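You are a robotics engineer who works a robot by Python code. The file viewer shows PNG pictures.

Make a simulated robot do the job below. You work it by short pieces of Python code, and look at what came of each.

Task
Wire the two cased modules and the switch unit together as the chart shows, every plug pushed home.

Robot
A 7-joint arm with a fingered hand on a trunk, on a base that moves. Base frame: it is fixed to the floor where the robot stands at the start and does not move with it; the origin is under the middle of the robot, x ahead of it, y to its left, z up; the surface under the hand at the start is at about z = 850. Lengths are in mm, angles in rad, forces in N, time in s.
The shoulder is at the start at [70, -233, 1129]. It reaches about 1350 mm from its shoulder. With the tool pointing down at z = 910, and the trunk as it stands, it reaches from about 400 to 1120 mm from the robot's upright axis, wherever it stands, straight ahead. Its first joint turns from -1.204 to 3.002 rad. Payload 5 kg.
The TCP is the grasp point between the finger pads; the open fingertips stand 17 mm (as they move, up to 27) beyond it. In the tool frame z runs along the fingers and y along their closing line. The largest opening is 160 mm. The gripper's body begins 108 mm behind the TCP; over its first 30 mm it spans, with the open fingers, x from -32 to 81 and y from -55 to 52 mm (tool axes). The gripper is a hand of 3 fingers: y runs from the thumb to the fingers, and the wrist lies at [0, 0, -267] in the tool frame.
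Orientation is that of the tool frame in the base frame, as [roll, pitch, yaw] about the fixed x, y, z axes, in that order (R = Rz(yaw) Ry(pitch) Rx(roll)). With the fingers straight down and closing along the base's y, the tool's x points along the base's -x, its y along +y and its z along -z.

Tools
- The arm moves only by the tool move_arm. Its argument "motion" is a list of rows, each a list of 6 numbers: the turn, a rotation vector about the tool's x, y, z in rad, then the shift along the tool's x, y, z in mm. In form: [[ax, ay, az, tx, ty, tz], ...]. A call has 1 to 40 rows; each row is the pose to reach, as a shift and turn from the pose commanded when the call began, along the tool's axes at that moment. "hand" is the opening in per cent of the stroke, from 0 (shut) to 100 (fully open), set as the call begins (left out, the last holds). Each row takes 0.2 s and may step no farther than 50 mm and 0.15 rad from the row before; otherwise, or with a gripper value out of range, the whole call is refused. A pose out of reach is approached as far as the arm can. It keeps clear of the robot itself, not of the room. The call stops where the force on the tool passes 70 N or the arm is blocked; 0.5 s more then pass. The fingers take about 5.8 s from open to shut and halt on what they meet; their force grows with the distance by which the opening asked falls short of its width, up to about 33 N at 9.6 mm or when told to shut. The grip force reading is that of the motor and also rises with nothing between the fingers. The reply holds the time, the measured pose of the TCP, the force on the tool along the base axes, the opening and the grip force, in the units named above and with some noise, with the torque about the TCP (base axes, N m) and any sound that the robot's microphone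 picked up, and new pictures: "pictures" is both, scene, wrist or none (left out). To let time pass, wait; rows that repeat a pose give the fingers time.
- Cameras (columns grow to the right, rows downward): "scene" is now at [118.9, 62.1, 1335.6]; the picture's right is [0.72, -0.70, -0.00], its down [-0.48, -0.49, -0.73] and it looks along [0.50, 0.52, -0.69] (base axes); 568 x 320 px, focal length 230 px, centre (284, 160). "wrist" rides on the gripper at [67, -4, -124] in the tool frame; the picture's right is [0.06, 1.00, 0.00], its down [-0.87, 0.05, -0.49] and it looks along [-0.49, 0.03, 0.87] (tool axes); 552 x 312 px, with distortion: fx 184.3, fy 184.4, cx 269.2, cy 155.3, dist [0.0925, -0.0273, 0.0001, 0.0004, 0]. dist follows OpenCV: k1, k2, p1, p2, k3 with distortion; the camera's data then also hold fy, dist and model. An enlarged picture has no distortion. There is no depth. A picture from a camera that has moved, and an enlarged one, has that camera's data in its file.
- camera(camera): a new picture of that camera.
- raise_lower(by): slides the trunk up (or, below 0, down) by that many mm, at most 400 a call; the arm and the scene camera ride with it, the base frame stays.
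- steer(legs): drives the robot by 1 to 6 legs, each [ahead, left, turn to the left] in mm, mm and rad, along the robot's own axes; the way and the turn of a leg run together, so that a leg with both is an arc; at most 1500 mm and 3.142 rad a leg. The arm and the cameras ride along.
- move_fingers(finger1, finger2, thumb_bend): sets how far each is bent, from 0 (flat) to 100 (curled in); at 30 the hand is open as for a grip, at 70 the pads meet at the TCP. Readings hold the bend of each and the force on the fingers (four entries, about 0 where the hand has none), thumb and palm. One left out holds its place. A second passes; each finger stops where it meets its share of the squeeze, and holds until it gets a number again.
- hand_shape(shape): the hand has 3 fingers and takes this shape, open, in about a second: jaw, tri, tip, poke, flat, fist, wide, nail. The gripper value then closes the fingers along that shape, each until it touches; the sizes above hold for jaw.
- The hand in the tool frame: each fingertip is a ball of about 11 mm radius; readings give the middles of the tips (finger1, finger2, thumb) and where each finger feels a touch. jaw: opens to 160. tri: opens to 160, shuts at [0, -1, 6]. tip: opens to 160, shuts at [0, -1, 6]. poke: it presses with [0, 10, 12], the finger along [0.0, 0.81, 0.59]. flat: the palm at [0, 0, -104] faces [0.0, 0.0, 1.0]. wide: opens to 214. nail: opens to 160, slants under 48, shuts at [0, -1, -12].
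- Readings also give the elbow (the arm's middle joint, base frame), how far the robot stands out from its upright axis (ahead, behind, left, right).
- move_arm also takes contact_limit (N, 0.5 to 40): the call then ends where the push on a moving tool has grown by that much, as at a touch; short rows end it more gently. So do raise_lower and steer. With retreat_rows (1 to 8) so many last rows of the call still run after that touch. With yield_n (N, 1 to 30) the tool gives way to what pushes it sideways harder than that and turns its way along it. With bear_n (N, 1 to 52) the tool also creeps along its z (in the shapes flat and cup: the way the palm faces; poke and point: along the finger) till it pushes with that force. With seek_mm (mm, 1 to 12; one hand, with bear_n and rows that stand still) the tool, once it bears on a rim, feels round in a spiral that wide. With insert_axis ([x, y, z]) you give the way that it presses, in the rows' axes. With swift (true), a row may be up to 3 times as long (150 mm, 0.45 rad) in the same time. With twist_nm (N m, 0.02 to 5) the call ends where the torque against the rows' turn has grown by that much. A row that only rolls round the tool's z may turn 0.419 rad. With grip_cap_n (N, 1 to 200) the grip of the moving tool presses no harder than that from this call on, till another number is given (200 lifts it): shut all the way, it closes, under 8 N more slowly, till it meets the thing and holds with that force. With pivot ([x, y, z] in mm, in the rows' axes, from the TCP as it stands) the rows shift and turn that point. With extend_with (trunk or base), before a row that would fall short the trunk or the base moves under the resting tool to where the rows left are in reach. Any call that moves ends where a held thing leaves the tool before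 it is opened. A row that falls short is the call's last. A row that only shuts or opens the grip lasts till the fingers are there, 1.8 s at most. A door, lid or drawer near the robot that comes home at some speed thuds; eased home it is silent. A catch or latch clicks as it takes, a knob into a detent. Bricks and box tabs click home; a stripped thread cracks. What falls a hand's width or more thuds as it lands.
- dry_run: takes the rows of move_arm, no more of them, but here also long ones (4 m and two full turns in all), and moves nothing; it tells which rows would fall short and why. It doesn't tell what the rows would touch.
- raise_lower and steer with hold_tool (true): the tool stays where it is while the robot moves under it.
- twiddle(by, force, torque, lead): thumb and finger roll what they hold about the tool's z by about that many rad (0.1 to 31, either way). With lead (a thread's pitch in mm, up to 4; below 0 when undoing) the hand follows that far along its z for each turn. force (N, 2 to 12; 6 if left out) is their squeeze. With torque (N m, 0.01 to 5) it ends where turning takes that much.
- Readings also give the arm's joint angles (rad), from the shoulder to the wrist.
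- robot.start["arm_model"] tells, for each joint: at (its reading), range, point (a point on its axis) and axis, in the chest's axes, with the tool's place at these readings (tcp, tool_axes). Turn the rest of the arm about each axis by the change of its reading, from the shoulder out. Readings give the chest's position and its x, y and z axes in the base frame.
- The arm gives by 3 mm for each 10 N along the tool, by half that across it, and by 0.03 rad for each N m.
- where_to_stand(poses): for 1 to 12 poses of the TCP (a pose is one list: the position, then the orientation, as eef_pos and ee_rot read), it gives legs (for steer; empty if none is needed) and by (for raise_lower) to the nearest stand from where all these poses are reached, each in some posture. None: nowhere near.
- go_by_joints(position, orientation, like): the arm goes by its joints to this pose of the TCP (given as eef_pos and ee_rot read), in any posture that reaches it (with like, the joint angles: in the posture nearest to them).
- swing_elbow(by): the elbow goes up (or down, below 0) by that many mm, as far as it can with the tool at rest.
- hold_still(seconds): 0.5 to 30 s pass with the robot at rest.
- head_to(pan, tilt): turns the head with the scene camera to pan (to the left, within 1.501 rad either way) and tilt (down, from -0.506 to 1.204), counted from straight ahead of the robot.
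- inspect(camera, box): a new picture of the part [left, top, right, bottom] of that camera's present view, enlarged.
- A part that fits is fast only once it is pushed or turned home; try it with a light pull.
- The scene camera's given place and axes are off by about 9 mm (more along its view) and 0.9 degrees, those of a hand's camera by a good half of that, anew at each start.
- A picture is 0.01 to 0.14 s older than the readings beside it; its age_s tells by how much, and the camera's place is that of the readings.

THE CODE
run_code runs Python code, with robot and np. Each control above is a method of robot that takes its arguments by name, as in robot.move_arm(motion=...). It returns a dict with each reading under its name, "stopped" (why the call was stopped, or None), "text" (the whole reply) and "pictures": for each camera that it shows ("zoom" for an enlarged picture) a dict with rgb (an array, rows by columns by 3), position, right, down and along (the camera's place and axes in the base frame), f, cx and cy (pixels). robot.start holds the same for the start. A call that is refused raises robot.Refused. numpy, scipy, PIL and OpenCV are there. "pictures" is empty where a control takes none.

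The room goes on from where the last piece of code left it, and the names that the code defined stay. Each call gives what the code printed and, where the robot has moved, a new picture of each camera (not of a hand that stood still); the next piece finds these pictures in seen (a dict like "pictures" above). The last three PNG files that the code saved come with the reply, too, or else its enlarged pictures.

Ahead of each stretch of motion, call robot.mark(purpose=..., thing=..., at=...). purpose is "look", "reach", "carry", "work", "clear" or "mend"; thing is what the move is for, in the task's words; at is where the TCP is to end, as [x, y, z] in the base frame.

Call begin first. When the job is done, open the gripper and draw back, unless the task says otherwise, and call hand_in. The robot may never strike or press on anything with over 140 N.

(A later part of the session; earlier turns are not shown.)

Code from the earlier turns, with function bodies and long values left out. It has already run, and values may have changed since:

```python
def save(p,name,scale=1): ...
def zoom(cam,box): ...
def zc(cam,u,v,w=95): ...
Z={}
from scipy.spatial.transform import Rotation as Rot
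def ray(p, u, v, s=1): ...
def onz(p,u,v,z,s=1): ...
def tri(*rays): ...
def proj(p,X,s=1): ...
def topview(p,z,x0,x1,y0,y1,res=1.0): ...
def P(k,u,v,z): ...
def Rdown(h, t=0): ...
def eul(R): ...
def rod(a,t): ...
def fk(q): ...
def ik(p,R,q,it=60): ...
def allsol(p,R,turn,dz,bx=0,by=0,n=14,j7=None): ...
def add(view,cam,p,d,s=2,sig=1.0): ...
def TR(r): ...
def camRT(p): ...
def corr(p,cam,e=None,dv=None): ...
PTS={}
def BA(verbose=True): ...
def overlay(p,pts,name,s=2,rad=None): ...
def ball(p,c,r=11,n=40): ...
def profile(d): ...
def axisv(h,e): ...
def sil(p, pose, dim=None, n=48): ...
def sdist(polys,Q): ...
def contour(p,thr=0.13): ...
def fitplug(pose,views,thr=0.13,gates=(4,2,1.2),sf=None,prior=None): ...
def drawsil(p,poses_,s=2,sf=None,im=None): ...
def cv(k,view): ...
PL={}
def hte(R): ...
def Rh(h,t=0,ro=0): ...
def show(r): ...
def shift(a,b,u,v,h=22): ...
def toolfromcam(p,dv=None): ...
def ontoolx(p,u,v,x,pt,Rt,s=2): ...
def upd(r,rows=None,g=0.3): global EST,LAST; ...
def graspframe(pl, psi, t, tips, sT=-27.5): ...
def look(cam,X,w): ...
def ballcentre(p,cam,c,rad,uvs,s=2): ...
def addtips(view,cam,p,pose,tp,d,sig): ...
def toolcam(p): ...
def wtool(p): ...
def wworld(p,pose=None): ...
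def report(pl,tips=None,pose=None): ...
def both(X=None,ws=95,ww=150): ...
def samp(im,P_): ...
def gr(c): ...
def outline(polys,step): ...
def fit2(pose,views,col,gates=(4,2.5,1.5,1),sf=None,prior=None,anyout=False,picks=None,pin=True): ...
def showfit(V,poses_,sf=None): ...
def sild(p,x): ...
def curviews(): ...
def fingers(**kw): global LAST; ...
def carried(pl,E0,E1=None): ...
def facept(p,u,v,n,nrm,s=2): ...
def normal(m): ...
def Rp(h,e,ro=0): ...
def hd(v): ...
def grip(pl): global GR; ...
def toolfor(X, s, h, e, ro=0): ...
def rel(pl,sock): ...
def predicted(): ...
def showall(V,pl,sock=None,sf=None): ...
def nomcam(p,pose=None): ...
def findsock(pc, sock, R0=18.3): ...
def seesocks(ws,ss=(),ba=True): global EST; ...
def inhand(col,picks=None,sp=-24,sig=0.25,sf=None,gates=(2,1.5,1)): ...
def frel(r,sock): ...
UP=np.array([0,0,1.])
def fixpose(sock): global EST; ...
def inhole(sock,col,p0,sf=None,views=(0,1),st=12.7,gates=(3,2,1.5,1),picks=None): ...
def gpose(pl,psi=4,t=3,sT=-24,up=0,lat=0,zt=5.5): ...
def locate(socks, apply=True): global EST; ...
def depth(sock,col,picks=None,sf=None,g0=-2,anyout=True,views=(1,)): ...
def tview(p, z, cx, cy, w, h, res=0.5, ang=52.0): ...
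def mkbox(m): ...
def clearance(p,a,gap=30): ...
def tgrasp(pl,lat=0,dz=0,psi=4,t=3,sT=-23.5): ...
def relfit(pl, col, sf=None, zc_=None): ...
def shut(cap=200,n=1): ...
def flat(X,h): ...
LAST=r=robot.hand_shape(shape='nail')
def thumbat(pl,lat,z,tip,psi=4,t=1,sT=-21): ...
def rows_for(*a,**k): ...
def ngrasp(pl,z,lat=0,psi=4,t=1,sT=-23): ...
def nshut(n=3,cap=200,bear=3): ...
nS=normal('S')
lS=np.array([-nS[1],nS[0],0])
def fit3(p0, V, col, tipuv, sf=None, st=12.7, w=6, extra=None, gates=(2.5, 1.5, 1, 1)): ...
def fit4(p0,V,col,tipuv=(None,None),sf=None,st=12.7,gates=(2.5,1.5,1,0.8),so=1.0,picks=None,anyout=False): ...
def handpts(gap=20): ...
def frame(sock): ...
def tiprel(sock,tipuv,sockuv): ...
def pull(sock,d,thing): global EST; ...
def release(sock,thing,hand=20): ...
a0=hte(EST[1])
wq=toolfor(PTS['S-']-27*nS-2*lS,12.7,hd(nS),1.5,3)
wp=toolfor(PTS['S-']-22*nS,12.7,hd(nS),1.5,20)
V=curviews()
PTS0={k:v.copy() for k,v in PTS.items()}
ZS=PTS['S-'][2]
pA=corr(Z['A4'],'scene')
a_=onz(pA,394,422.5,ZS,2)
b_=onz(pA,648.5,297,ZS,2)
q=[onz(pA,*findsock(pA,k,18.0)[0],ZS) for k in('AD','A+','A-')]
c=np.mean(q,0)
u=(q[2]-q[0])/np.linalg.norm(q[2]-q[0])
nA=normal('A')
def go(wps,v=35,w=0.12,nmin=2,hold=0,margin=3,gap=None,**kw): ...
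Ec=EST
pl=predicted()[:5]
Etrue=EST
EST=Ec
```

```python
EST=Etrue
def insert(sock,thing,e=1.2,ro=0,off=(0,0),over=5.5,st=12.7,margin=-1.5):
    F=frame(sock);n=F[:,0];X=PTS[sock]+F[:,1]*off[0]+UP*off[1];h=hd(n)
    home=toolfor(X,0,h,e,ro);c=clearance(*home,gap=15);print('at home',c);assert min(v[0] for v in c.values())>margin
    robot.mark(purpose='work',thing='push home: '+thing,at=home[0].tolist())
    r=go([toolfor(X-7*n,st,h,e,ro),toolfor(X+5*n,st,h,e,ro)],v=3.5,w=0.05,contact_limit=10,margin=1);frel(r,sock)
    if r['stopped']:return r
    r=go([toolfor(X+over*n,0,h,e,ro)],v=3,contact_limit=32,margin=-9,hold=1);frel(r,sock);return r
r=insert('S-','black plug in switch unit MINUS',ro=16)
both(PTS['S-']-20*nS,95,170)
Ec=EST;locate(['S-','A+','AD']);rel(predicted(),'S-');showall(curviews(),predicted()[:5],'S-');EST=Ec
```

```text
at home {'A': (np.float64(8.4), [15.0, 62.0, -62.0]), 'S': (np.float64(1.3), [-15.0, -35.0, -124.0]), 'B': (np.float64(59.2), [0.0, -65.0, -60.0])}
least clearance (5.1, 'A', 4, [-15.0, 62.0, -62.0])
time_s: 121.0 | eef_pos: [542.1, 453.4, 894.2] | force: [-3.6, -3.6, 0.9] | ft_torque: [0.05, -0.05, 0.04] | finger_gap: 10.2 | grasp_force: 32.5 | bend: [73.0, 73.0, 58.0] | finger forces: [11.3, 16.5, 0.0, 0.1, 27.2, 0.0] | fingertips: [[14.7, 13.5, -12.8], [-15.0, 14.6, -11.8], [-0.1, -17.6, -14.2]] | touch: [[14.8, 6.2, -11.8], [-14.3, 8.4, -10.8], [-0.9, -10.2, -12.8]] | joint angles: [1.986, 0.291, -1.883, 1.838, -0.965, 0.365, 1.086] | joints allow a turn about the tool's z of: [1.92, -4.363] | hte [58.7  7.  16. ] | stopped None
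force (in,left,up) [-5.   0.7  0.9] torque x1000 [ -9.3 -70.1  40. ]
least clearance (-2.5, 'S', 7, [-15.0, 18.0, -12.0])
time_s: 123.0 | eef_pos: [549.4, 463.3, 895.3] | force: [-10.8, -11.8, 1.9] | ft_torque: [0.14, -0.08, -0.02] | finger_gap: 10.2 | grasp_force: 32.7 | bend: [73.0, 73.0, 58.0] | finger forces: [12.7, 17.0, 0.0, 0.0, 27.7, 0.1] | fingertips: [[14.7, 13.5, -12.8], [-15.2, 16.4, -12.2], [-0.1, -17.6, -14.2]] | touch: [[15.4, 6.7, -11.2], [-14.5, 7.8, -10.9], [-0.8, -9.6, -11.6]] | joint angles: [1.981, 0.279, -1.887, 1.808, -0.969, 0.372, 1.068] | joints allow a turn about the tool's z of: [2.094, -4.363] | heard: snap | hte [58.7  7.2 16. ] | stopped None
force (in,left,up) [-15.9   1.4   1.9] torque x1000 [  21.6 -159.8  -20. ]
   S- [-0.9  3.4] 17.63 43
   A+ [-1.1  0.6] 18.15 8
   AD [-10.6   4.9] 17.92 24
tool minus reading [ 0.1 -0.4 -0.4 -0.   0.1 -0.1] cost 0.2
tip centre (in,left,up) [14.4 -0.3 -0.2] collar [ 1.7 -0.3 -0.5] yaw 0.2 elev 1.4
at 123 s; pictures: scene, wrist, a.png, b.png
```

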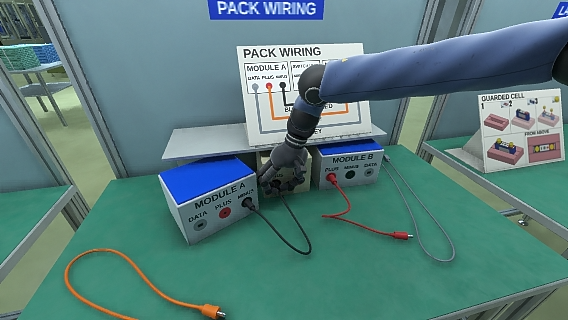

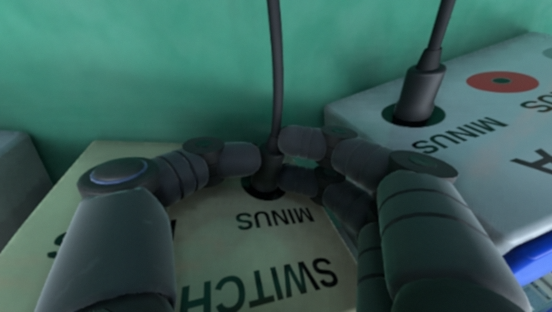

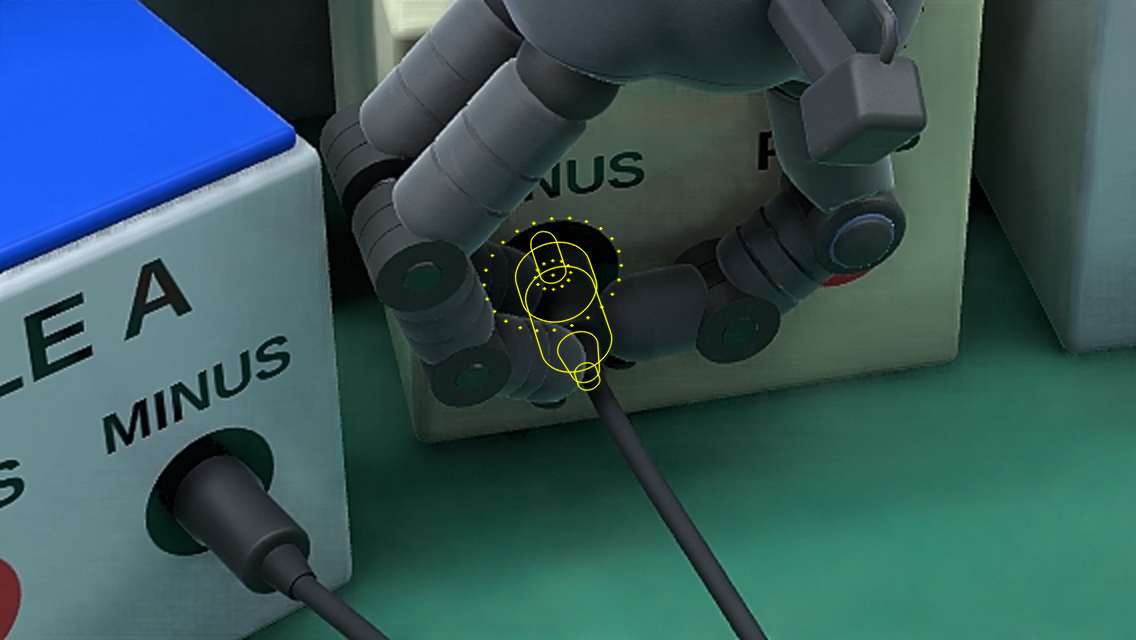

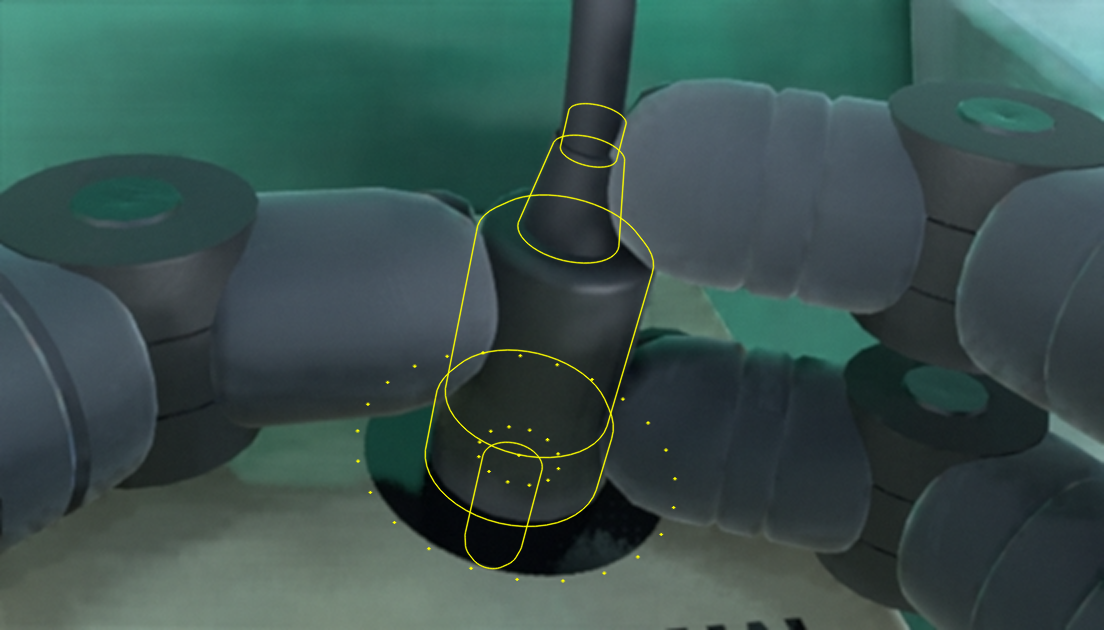

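```python
r=pull('S-',6.3,'the black plug in switch unit MINUS')
locate(['S-']);rel(predicted(),'S-');EST=TR(LAST)
Z['r1']=zc('scene',390,225,110);p=corr(Z['r1'],'scene')
pl,e=fit2(PL['r1'],[p],'red',gates=(8,6,4,2.5,1.5,1),pin=False,prior=lambda x:np.repeat([(x[2]-16*np.sin(np.radians(x[4]))-861)/1,x[4]/10],40));print(pl,e);showfit([p],[pl])
```

```text
time_s: 124.1 | eef_pos: [549.0, 462.8, 895.5] | force: [1.1, 3.1, 0.7] | ft_torque: [-0.05, -0.02, 0.04] | finger_gap: 10.1 | grasp_force: 32.7 | bend: [73.0, 73.0, 58.0] | finger forces: [11.6, 16.2, 0.1, 0.0, 27.1, 0.1] | fingertips: [[14.7, 13.5, -12.8], [-15.2, 16.4, -12.2], [-0.1, -17.6, -14.2]] | touch: [[15.4, 6.4, -11.7], [-14.8, 7.8, -10.7], [-1.2, -10.4, -11.7]] | joint angles: [1.981, 0.283, -1.883, 1.813, -0.97, 0.37, 1.072] | joints allow a turn about the tool's z of: [2.094, -4.363] | hte [58.7  7.2 16. ] | stopped None
force (in,left,up) [3.1 1.  0.7] torque x1000 [-46.3  27.5  40. ]
   S- [0.3 0.7] 17.99 44
tool minus reading [ 0.1 -0.4 -0.4 -0.   0.1 -0.1] cost 0.2
tip centre (in,left,up) [13.7 -0.3 -0. ] collar [ 1.  -0.3 -0.3] yaw 0.2 elev 1.4
[658.8  91.4 861.3 -58.6   1. ] 0.05
at 124 s; pictures: scene, wrist, a.png
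```

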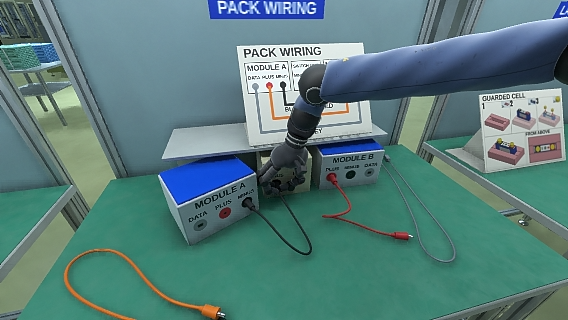

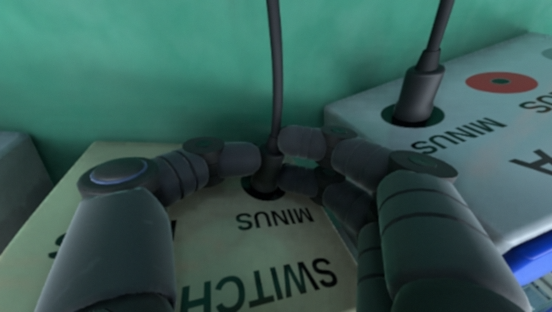

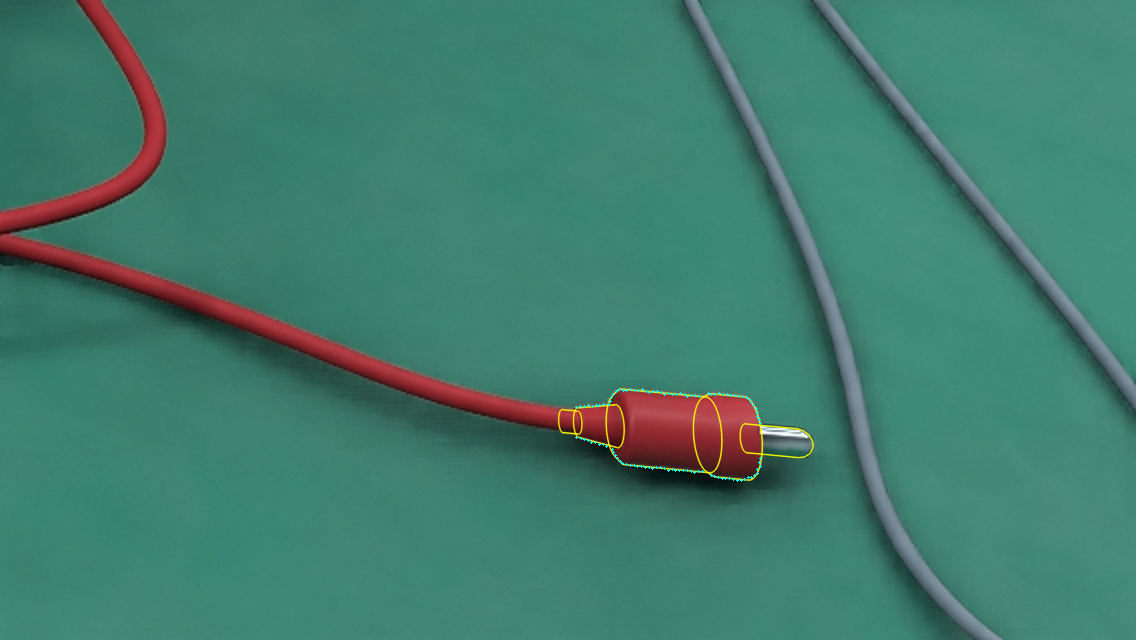

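```python
PL['r1']=pl
def release(sock,thing,hand=19,back=16):
    n=normal(sock[0]);a0=hte(EST[1]);u=-EST[1][:,2];u=u-(u@n)*n;e=EST[0]-back*n+34*u
    robot.mark(purpose='clear',thing=thing,at=e.tolist())
    rows=[[0]*6]*2+rows_for([(EST[0]-5*n+14*u,a0),(e,a0)],v=16,start=EST)
    print('least',min(min([v[0] for v in clearance(EST[0]+EST[1]@np.array(x[3:]),a0,30).values()]) for x in rows))
    return upd(robot.move_arm(motion=rows,hand=hand),rows,1)
release('S-','black plug in switch unit MINUS')
g=ngrasp(pl,877,t=6)
robot.mark(purpose='reach',thing='red lead, second plug',at=[g[0][0],g[0][1],850])
r=go([(np.array([548,385,940.]),[42,6,10]),(np.array([595,235,935.]),[-12,6,0]),(g[0]+[-8,20,22],g[1]+[7,0,0]),g],v=26,w=0.13)
both(pl[:3]-15*axisv(pl[3],0)+5*UP,95,170);V=curviews()
pl=relfit(pl,'red',zc_=861);showfit([V[1]],[pl])
```

```text
least 0.3
time_s: 126.5 | eef_pos: [545.9, 443.2, 928.7] | force: [-0.4, -0.2, -0.6] | ft_torque: [0.02, -0.01, -0.02] | finger_gap: 31.0 | grasp_force: 0.1 | bend: [67.0, 68.0, 53.0] | finger forces: [0.0, 0.0, 0.1, 0.0, 0.1, 0.1] | fingertips: [[14.9, 26.3, -11.5], [-14.9, 24.9, -11.2], [-0.5, -27.2, -14.3]] | joint angles: [2.028, 0.316, -1.868, 1.85, -0.984, 0.408, 1.089] | joints allow a turn about the tool's z of: [1.92, -4.363] | hte [58.6  7.1 16. ] | stopped None
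least clearance (18.4, 'A', 0, [-15.0, 63.0, -54.0])
time_s: 131.4 | eef_pos: [646.5, 110.8, 876.4] | force: [-0.2, 0.2, -0.4] | ft_torque: [0.03, 0.04, 0.02] | finger_gap: 31.0 | grasp_force: 0.1 | bend: [67.0, 68.0, 53.0] | finger forces: [0.1, 0.0, 0.0, 0.0, 0.0, 0.1] | fingertips: [[14.9, 26.3, -11.5], [-14.9, 24.9, -11.2], [-0.5, -27.2, -14.3]] | joint angles: [2.189, 0.627, -2.124, 2.182, -1.272, 0.288, 2.885] | joints allow a turn about the tool's z of: [0.0, -5.934] | hte [-54.5   6.1  -0.5] | stopped None
plug [660.1  92.  861.2 -59.4   1. ] psi 4.8 tips (s,lat,up) [[-40.9, 23.5, 26.0], [-11.1, 24.6, 28.3], [-21.3, -28.5, 30.5]]
at 131 s; pictures: scene, wrist, b.png, a.png
```

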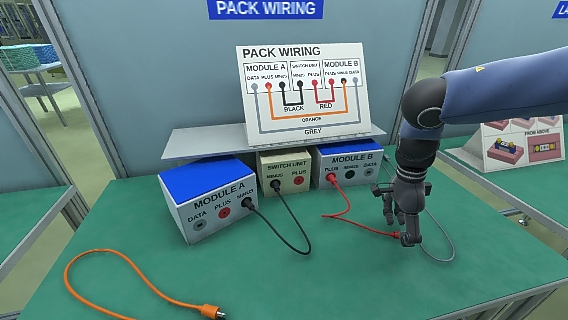

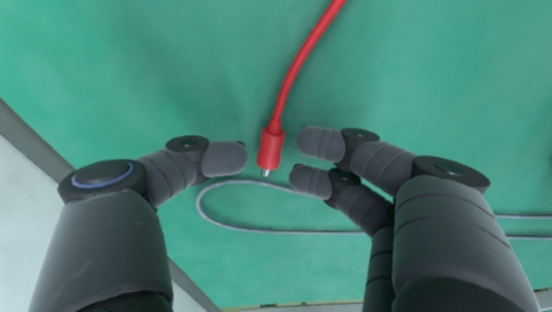

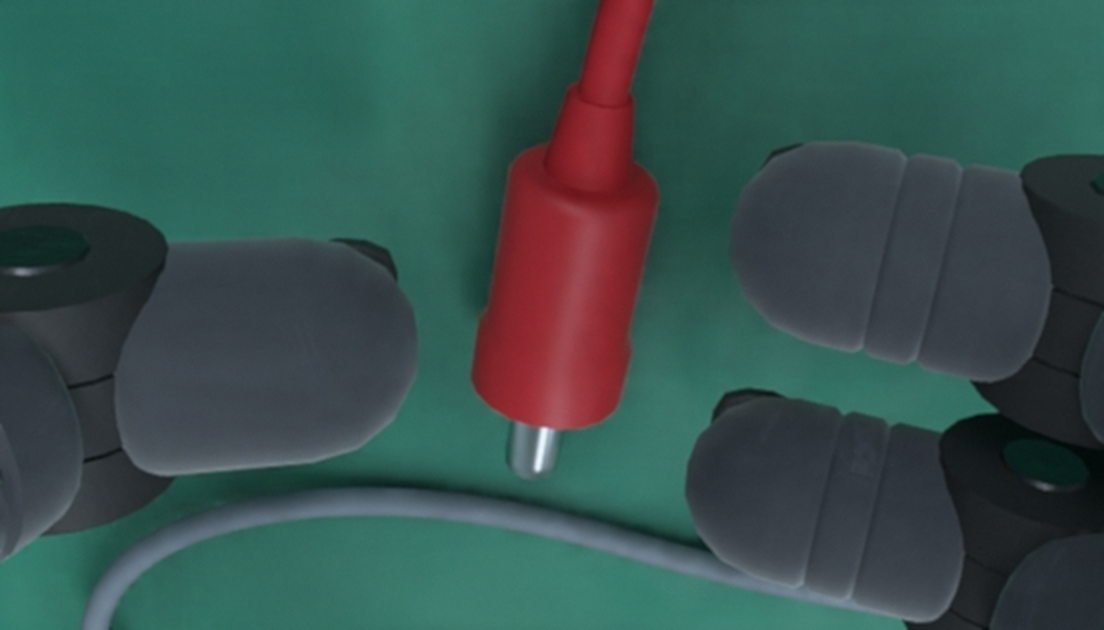

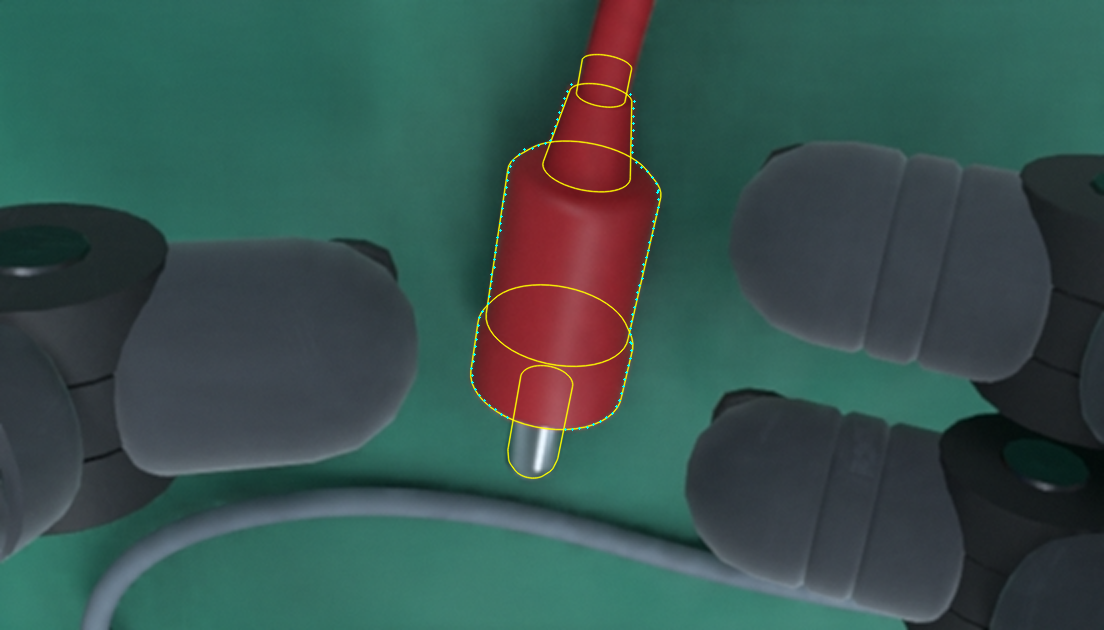

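```python
r=go([ngrasp(pl,850.5,t=6,sT=-23.5)],v=6,contact_limit=5)
r=nshut(n=1,bear=4)
both(EST[0]+EST[1]@[-8,0,-10],95,170);V=curviews()
Z['loop']=zc('scene',340,215,190);save(Z['loop'],'c.png',2)
```

```text
least clearance (99,)
time_s: 133.2 | eef_pos: [647.7, 112.7, 851.7] | force: [0.2, 0.4, 0.3] | ft_torque: [0.02, 0.0, 0.0] | finger_gap: 31.0 | grasp_force: 0.1 | bend: [67.0, 68.0, 53.0] | finger forces: [0.0, 0.0, 0.0, 0.1, 0.0, 0.1] | fingertips: [[14.9, 26.3, -11.5], [-14.9, 24.9, -11.2], [-0.5, -27.2, -14.3]] | joint angles: [2.147, 0.625, -2.131, 2.175, -1.262, 0.25, 2.901] | joints allow a turn about the tool's z of: [0.0, -5.934] | hte [-55.4   6.1  -0.7] | stopped None
time_s: 135.2 | eef_pos: [648.4, 112.4, 850.5] | force: [0.4, 0.3, 2.2] | ft_torque: [0.01, 0.01, 0.01] | finger_gap: 9.8 | grasp_force: 33.2 | bend: [74.0, 73.0, 57.0] | finger forces: [11.2, 14.7, 0.1, 0.0, 28.6, 0.1] | fingertips: [[15.1, 11.7, -13.2], [-15.2, 14.9, -12.4], [0.9, -18.3, -13.9]] | touch: [[15.1, 4.4, -11.0], [-14.2, 7.1, -10.3], [-1.1, -9.2, -11.0]] | joint angles: [2.143, 0.625, -2.133, 2.173, -1.26, 0.246, 2.901] | joints allow a turn about the tool's z of: [0.0, -5.934] | hte [-55.4   6.1  -0.6] | stopped None
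at 135 s; pictures: scene, wrist, a.png, b.png, c.png
```

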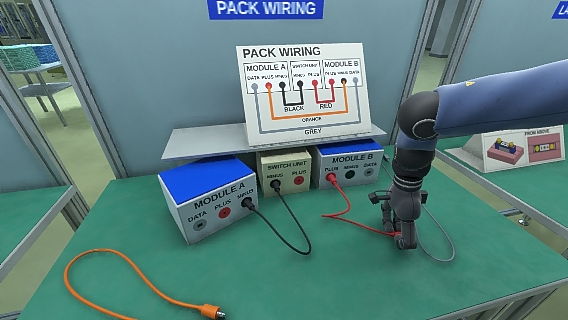

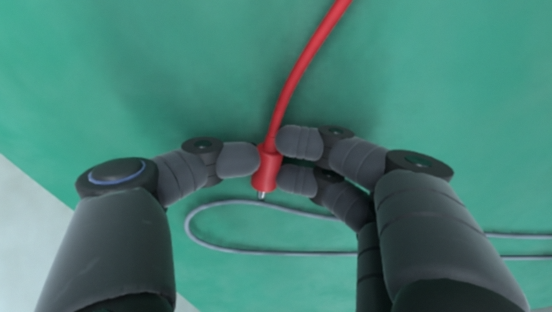

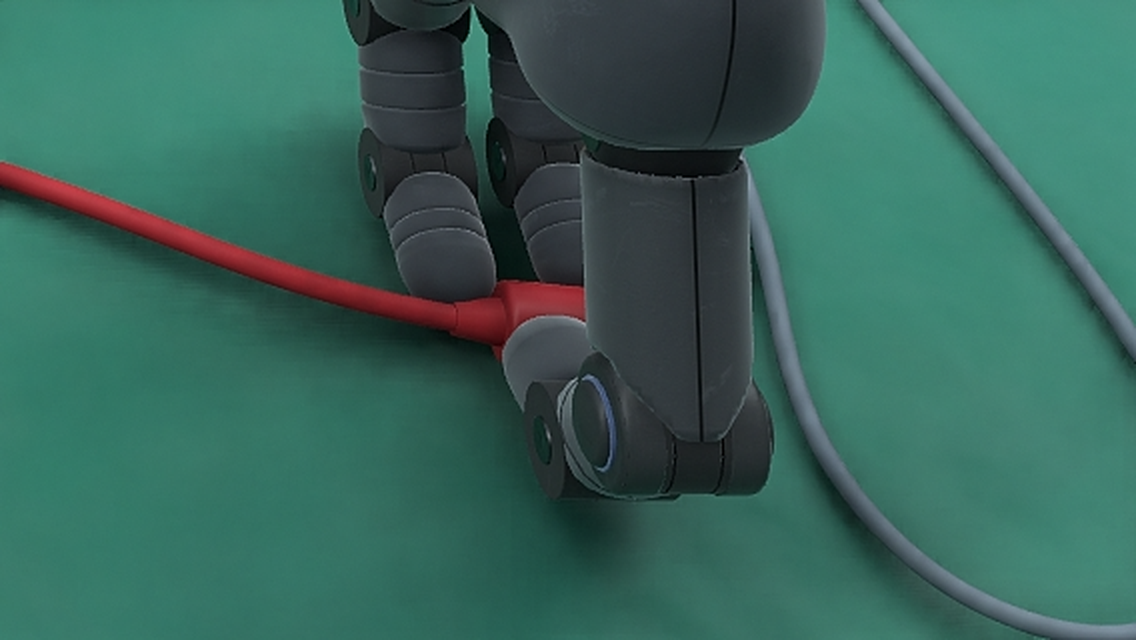

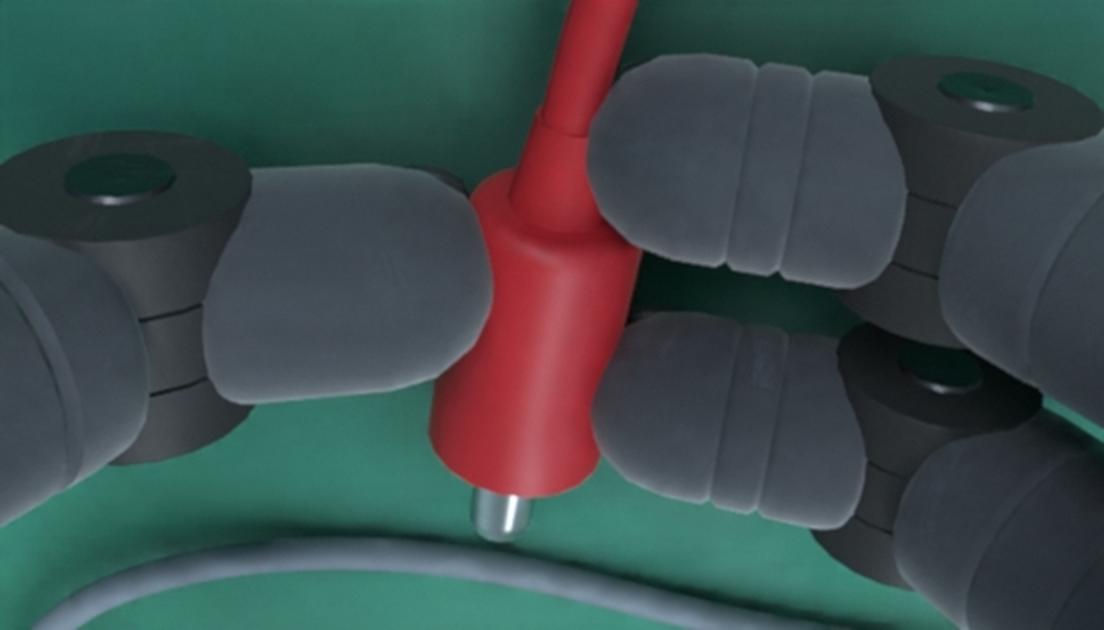

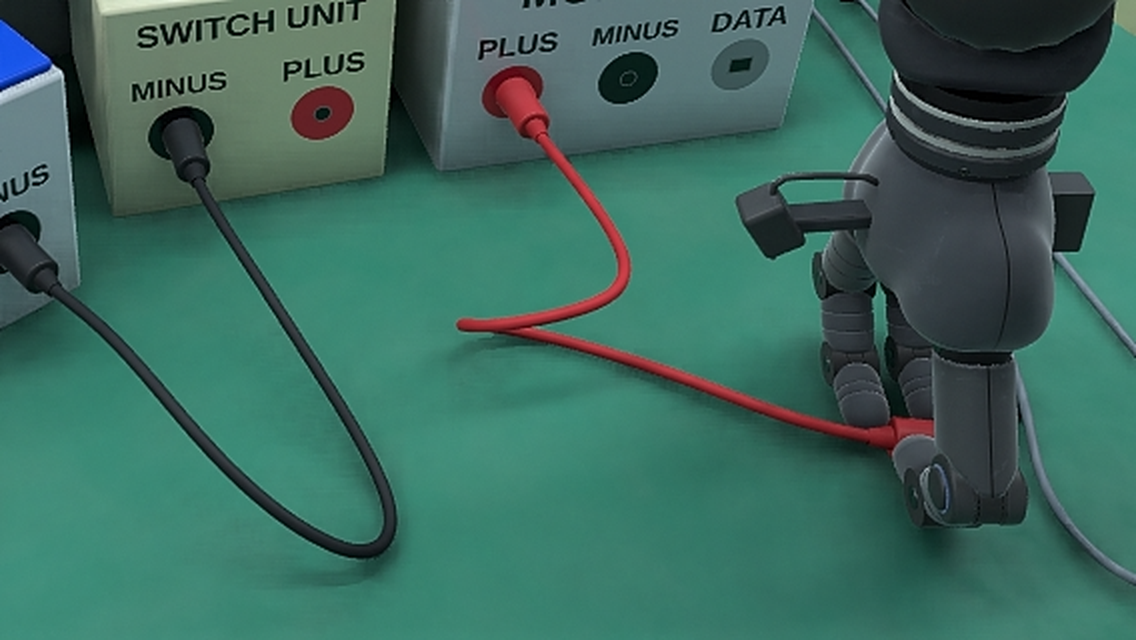

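```python
pl=fit4(np.r_[EST[0]+EST[1]@[-24,-4,-10],-60,1],V,'red',[None,(502,513)]);grip(pl)
wp=toolfor(PTS['S+']-20*nS,12.7,hd(nS),1.2)
robot.mark(purpose='carry',thing='red lead, second plug to switch unit PLUS',at=wp[0].tolist())
a0=hte(EST[1])
r=go([(EST[0]+[-3,2,20],a0),(np.array([575,135,925.]),[-20,6,0]),(np.array([520,240,945.]),[30,6,0]),(wp[0]-65*nS+40*UP,wp[1]-[3,0,0])],v=18,w=0.1)
Z['loop']=zc('scene',310,205,170);save(Z['loop'],'c.png',2)
```

```text
scene offset [-0.  -0.2  0. ] 0.01
plug [659.3  91.5 861.3 -60.1   3. ] psi 4.7 tips (s,lat,up) [[-40.8, 11.4, 2.7], [-10.9, 17.0, 3.6], [-24.3, -17.4, 4.4]]
least clearance (99,)
time_s: 141.6 | eef_pos: [553.0, 335.5, 933.6] | force: [0.4, 0.8, -0.4] | ft_torque: [-0.03, -0.01, 0.0] | finger_gap: 9.1 | grasp_force: 32.6 | bend: [74.0, 73.0, 57.0] | finger forces: [10.4, 13.9, 0.0, 0.0, 27.6, 0.1] | fingertips: [[15.1, 11.7, -13.2], [-15.2, 14.9, -12.4], [0.9, -18.3, -13.9]] | touch: [[15.1, 4.9, -10.2], [-15.5, 7.2, -10.0], [-1.1, -10.0, -11.0]] | joint angles: [2.206, 0.298, -1.988, 2.033, -1.096, 0.367, 1.26] | joints allow a turn about the tool's z of: [1.745, -4.363] | hte [54.   4.5 -0.5] | stopped None
at 142 s; pictures: scene, wrist, a.png, b.png, c.png
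```

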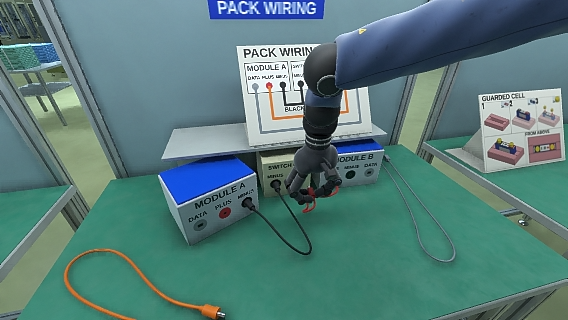

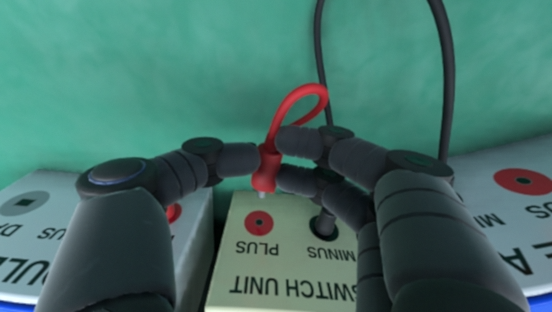

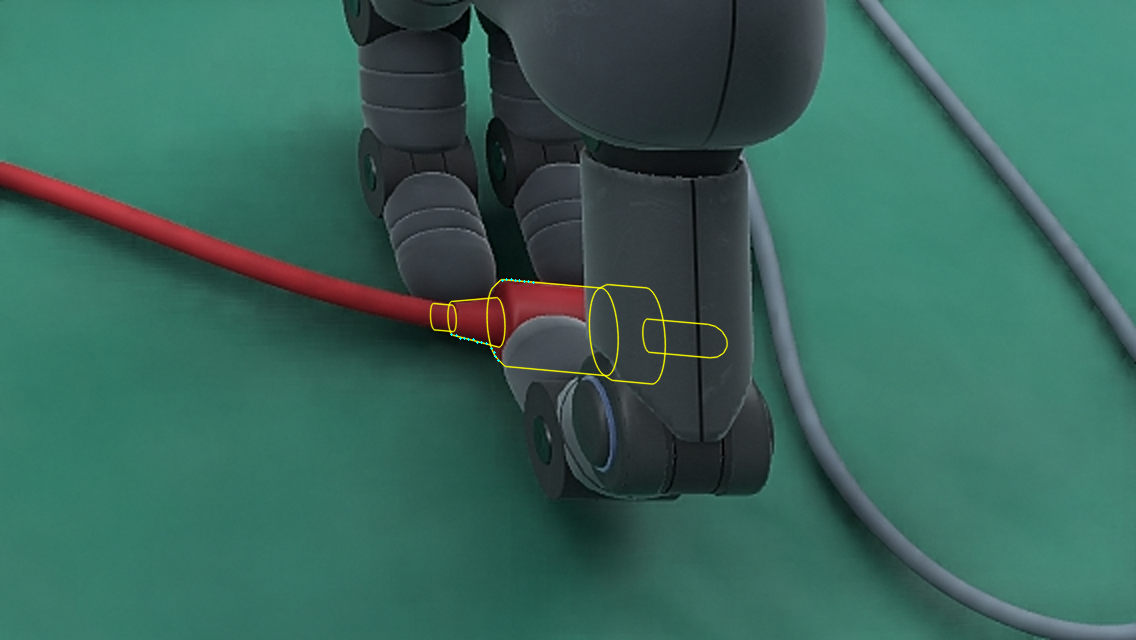

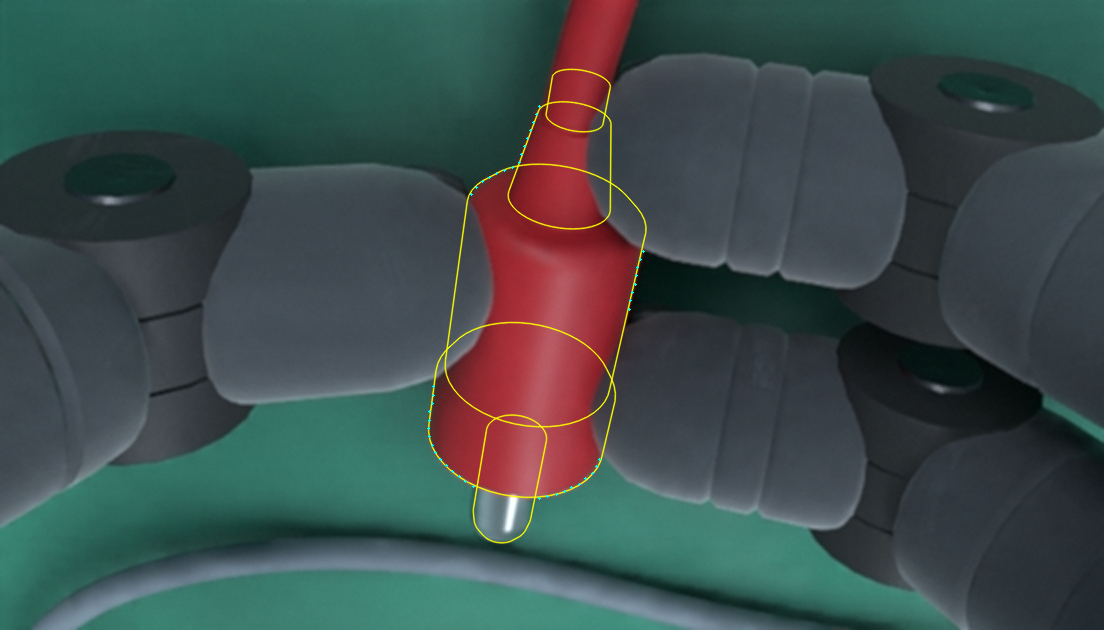

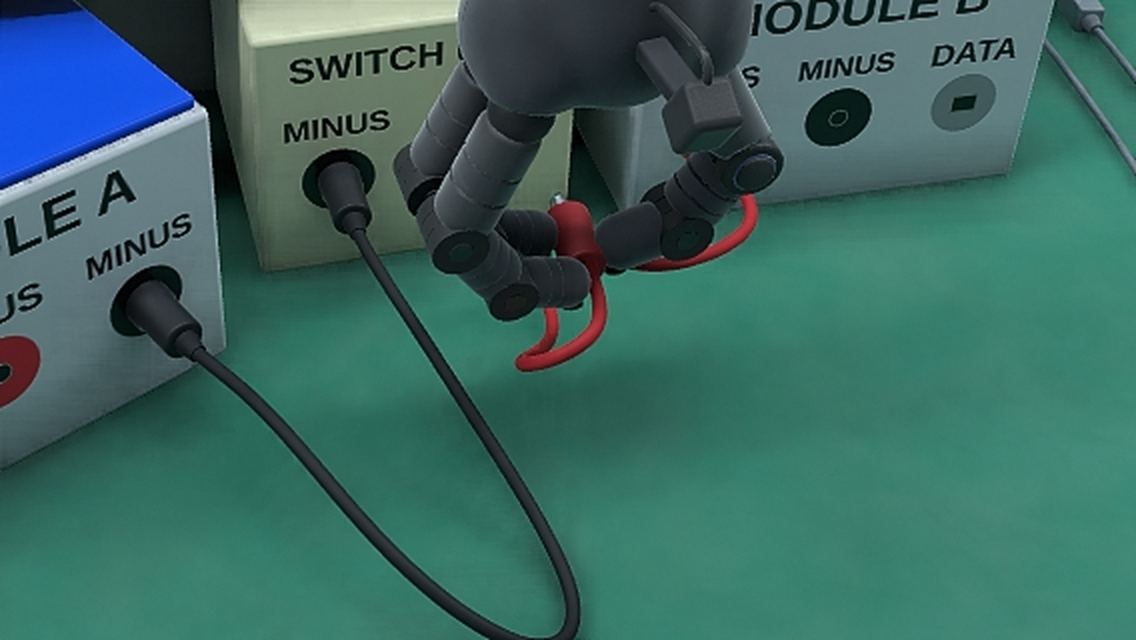

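```python
Ec=EST;locate(['BD','A+'],apply=True)
p=look('wrist',PTS['S+'],100);print('S+',findsock(wworld(p),'S+',18.0)[1:]);seesocks([],['S-','B-','BD','A+'],ba=False)
r=go([(wp[0]-15*nS+24*UP,wp[1]),wp],v=12)
both(PTS['S+']-32*nS,95,170);V=curviews()
Ec=EST;locate(['S+']);print('cmd-true',(Ec[0]-EST[0])@frame('S'))
pl=predicted()[:5];rel(pl,'S+');showall(curviews(),pl,'S+');save(Z['t1'],'c.png',2)
```

```text
BD [0.3 1.6] 18.0 84
   A+ [0.8 1.6] 18.09 80
tool minus reading [ 0.4  0.1 -0.9 -0.8 -0.5 -0.3] cost 0.5
S+ (array([ 0.5, -0.3]), np.float64(18.03), 91)
scene S- [-0.2  0. ] 18.05 78
scene B- [-0.1  0.2] 18.02 88
scene BD [0.  0.3] 18.0 89
scene A+ [-0.2  0. ] 18.04 90
least clearance (34.0, 'S', 9, [-15.0, 18.0, -12.0])
time_s: 144.3 | eef_pos: [595.0, 385.5, 896.1] | force: [0.7, 0.3, 0.1] | ft_torque: [-0.02, 0.02, -0.03] | finger_gap: 9.1 | grasp_force: 32.7 | bend: [74.0, 73.0, 57.0] | finger forces: [10.6, 14.0, 0.1, 0.1, 27.5, 0.1] | fingertips: [[15.1, 11.7, -13.2], [-15.2, 14.9, -12.4], [0.9, -18.3, -13.9]] | touch: [[14.6, 4.8, -10.6], [-15.0, 7.9, -10.5], [-1.0, -10.0, -11.7]] | joint angles: [2.14, 0.234, -2.039, 1.88, -1.066, 0.354, 1.112] | joints allow a turn about the tool's z of: [1.92, -4.363] | hte [57.6  4.4 -0.3] | stopped None
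   S+ [ 0.9 -0.5] 18.0 86
tool minus reading [-0.1 -0.2 -0.2 -0.1  0.1 -0. ] cost 0.0
cmd-true [ 0.1  1.1 -0.5]
tip centre (in,left,up) [-20.1  -1.4   0.9] collar [-32.8  -1.4   0.6] yaw 0.4 elev 1.2
at 144 s; pictures: scene, wrist, a.png, b.png, c.png
```

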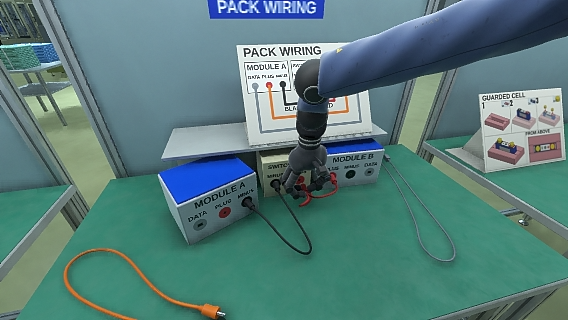

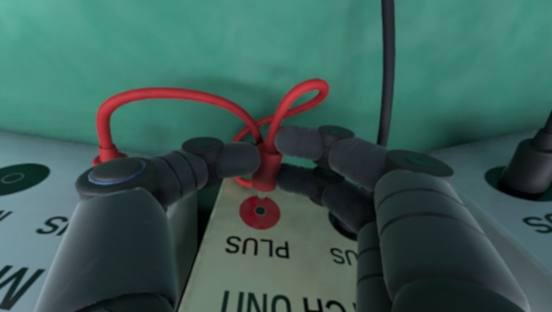

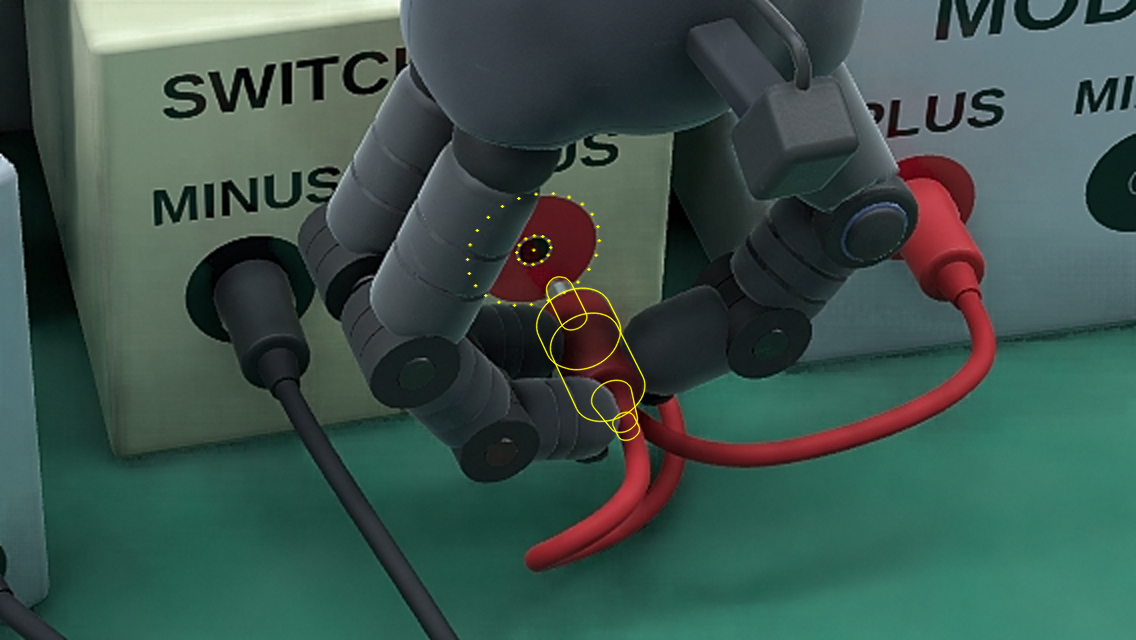

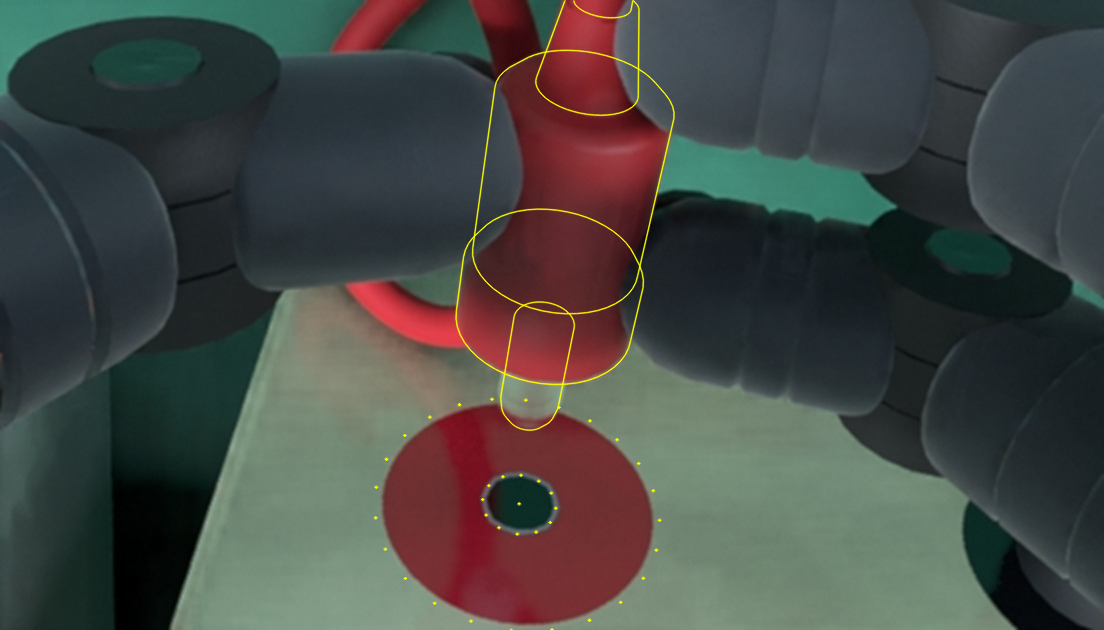

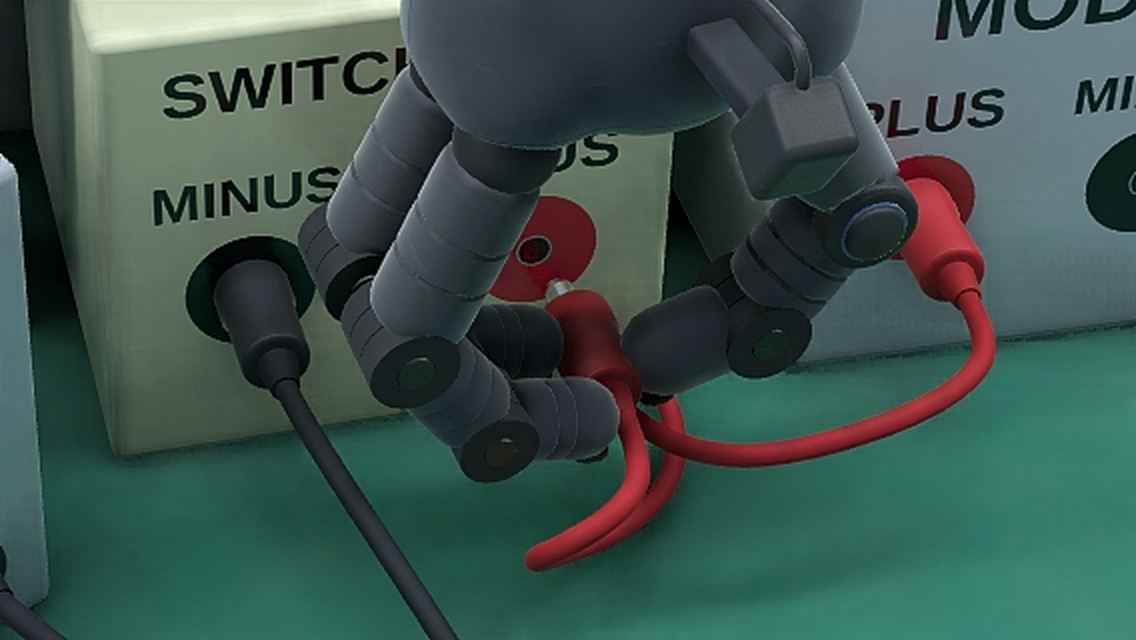

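```python
r=insert('S+','red plug in switch unit PLUS',e=1.5,off=(-0.2,0.5))
both(PTS['S+']-20*nS,95,170)
Ec=EST;locate(['S+']);rel(predicted(),'S+');pl=depth('S+','red',g0=-0.5);showall(curviews(),pl,'S+');EST=Ec
```

```text
at home {'S': (np.float64(1.3), [-15.0, 18.0, -12.0]), 'B': (np.float64(3.4), [0.0, -65.0, -60.0])}
least clearance (9.0, 'S', 10, [-15.0, 18.0, -12.0])
time_s: 146.8 | eef_pos: [605.7, 404.3, 895.6] | force: [-3.3, -5.5, 1.0] | ft_torque: [0.06, -0.06, -0.03] | finger_gap: 9.1 | grasp_force: 33.0 | bend: [74.0, 73.0, 57.0] | finger forces: [10.3, 15.0, 0.0, 0.1, 28.4, 0.1] | fingertips: [[13.9, 12.4, -11.9], [-15.2, 14.9, -12.4], [0.9, -18.3, -13.9]] | touch: [[15.4, 5.8, -9.8], [-15.2, 8.3, -9.5], [-0.9, -9.7, -11.0]] | joint angles: [2.128, 0.206, -2.042, 1.822, -1.077, 0.361, 1.091] | joints allow a turn about the tool's z of: [1.92, -4.363] | hte [57.2  4.8 -0.8] | stopped None
force (in,left,up) [-6.4 -0.7  1. ] torque x1000 [-11.2 -84.1 -30. ]
least clearance (-4.2, 'S', 7, [-15.0, 18.0, -12.0])
!! off by [-1.8 -3.6 -0.1]
time_s: 149.1 | eef_pos: [615.3, 413.0, 895.6] | force: [-13.7, -15.5, 3.0] | ft_torque: [0.14, -0.1, 0.03] | finger_gap: 9.1 | grasp_force: 33.2 | bend: [74.0, 73.0, 57.0] | finger forces: [12.1, 16.1, 0.0, 0.0, 29.2, 0.0] | fingertips: [[15.4, 12.0, -13.1], [-15.2, 14.9, -12.4], [0.9, -18.3, -13.9]] | touch: [[14.4, 4.7, -10.6], [-14.6, 8.0, -9.9], [-0.9, -10.0, -11.2]] | joint angles: [2.128, 0.19, -2.054, 1.789, -1.068, 0.374, 1.075] | joints allow a turn about the tool's z of: [1.92, -4.189] | heard: snap | hte [57.1  4.8 -0.8] | stopped None
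force (in,left,up) [-20.6   1.5   3. ] torque x1000 [   5.7 -172.    30. ]
   S+ [-0.7  0.6] 17.95 48
tool minus reading [-0.7  0.1 -0.2 -0.  -0.   0.1] cost 0.3
tip centre (in,left,up) [13.9 -0.4  0.7] collar [ 1.2 -0.3  0.3] yaw -0.2 elev 1.7
tip centre (in,left,up) [13.1  0.1  0.1] collar [ 0.4 -0.  -0.1] yaw 0.4 elev 0.6
at 149 s; pictures: scene, wrist, a.png, b.png
```

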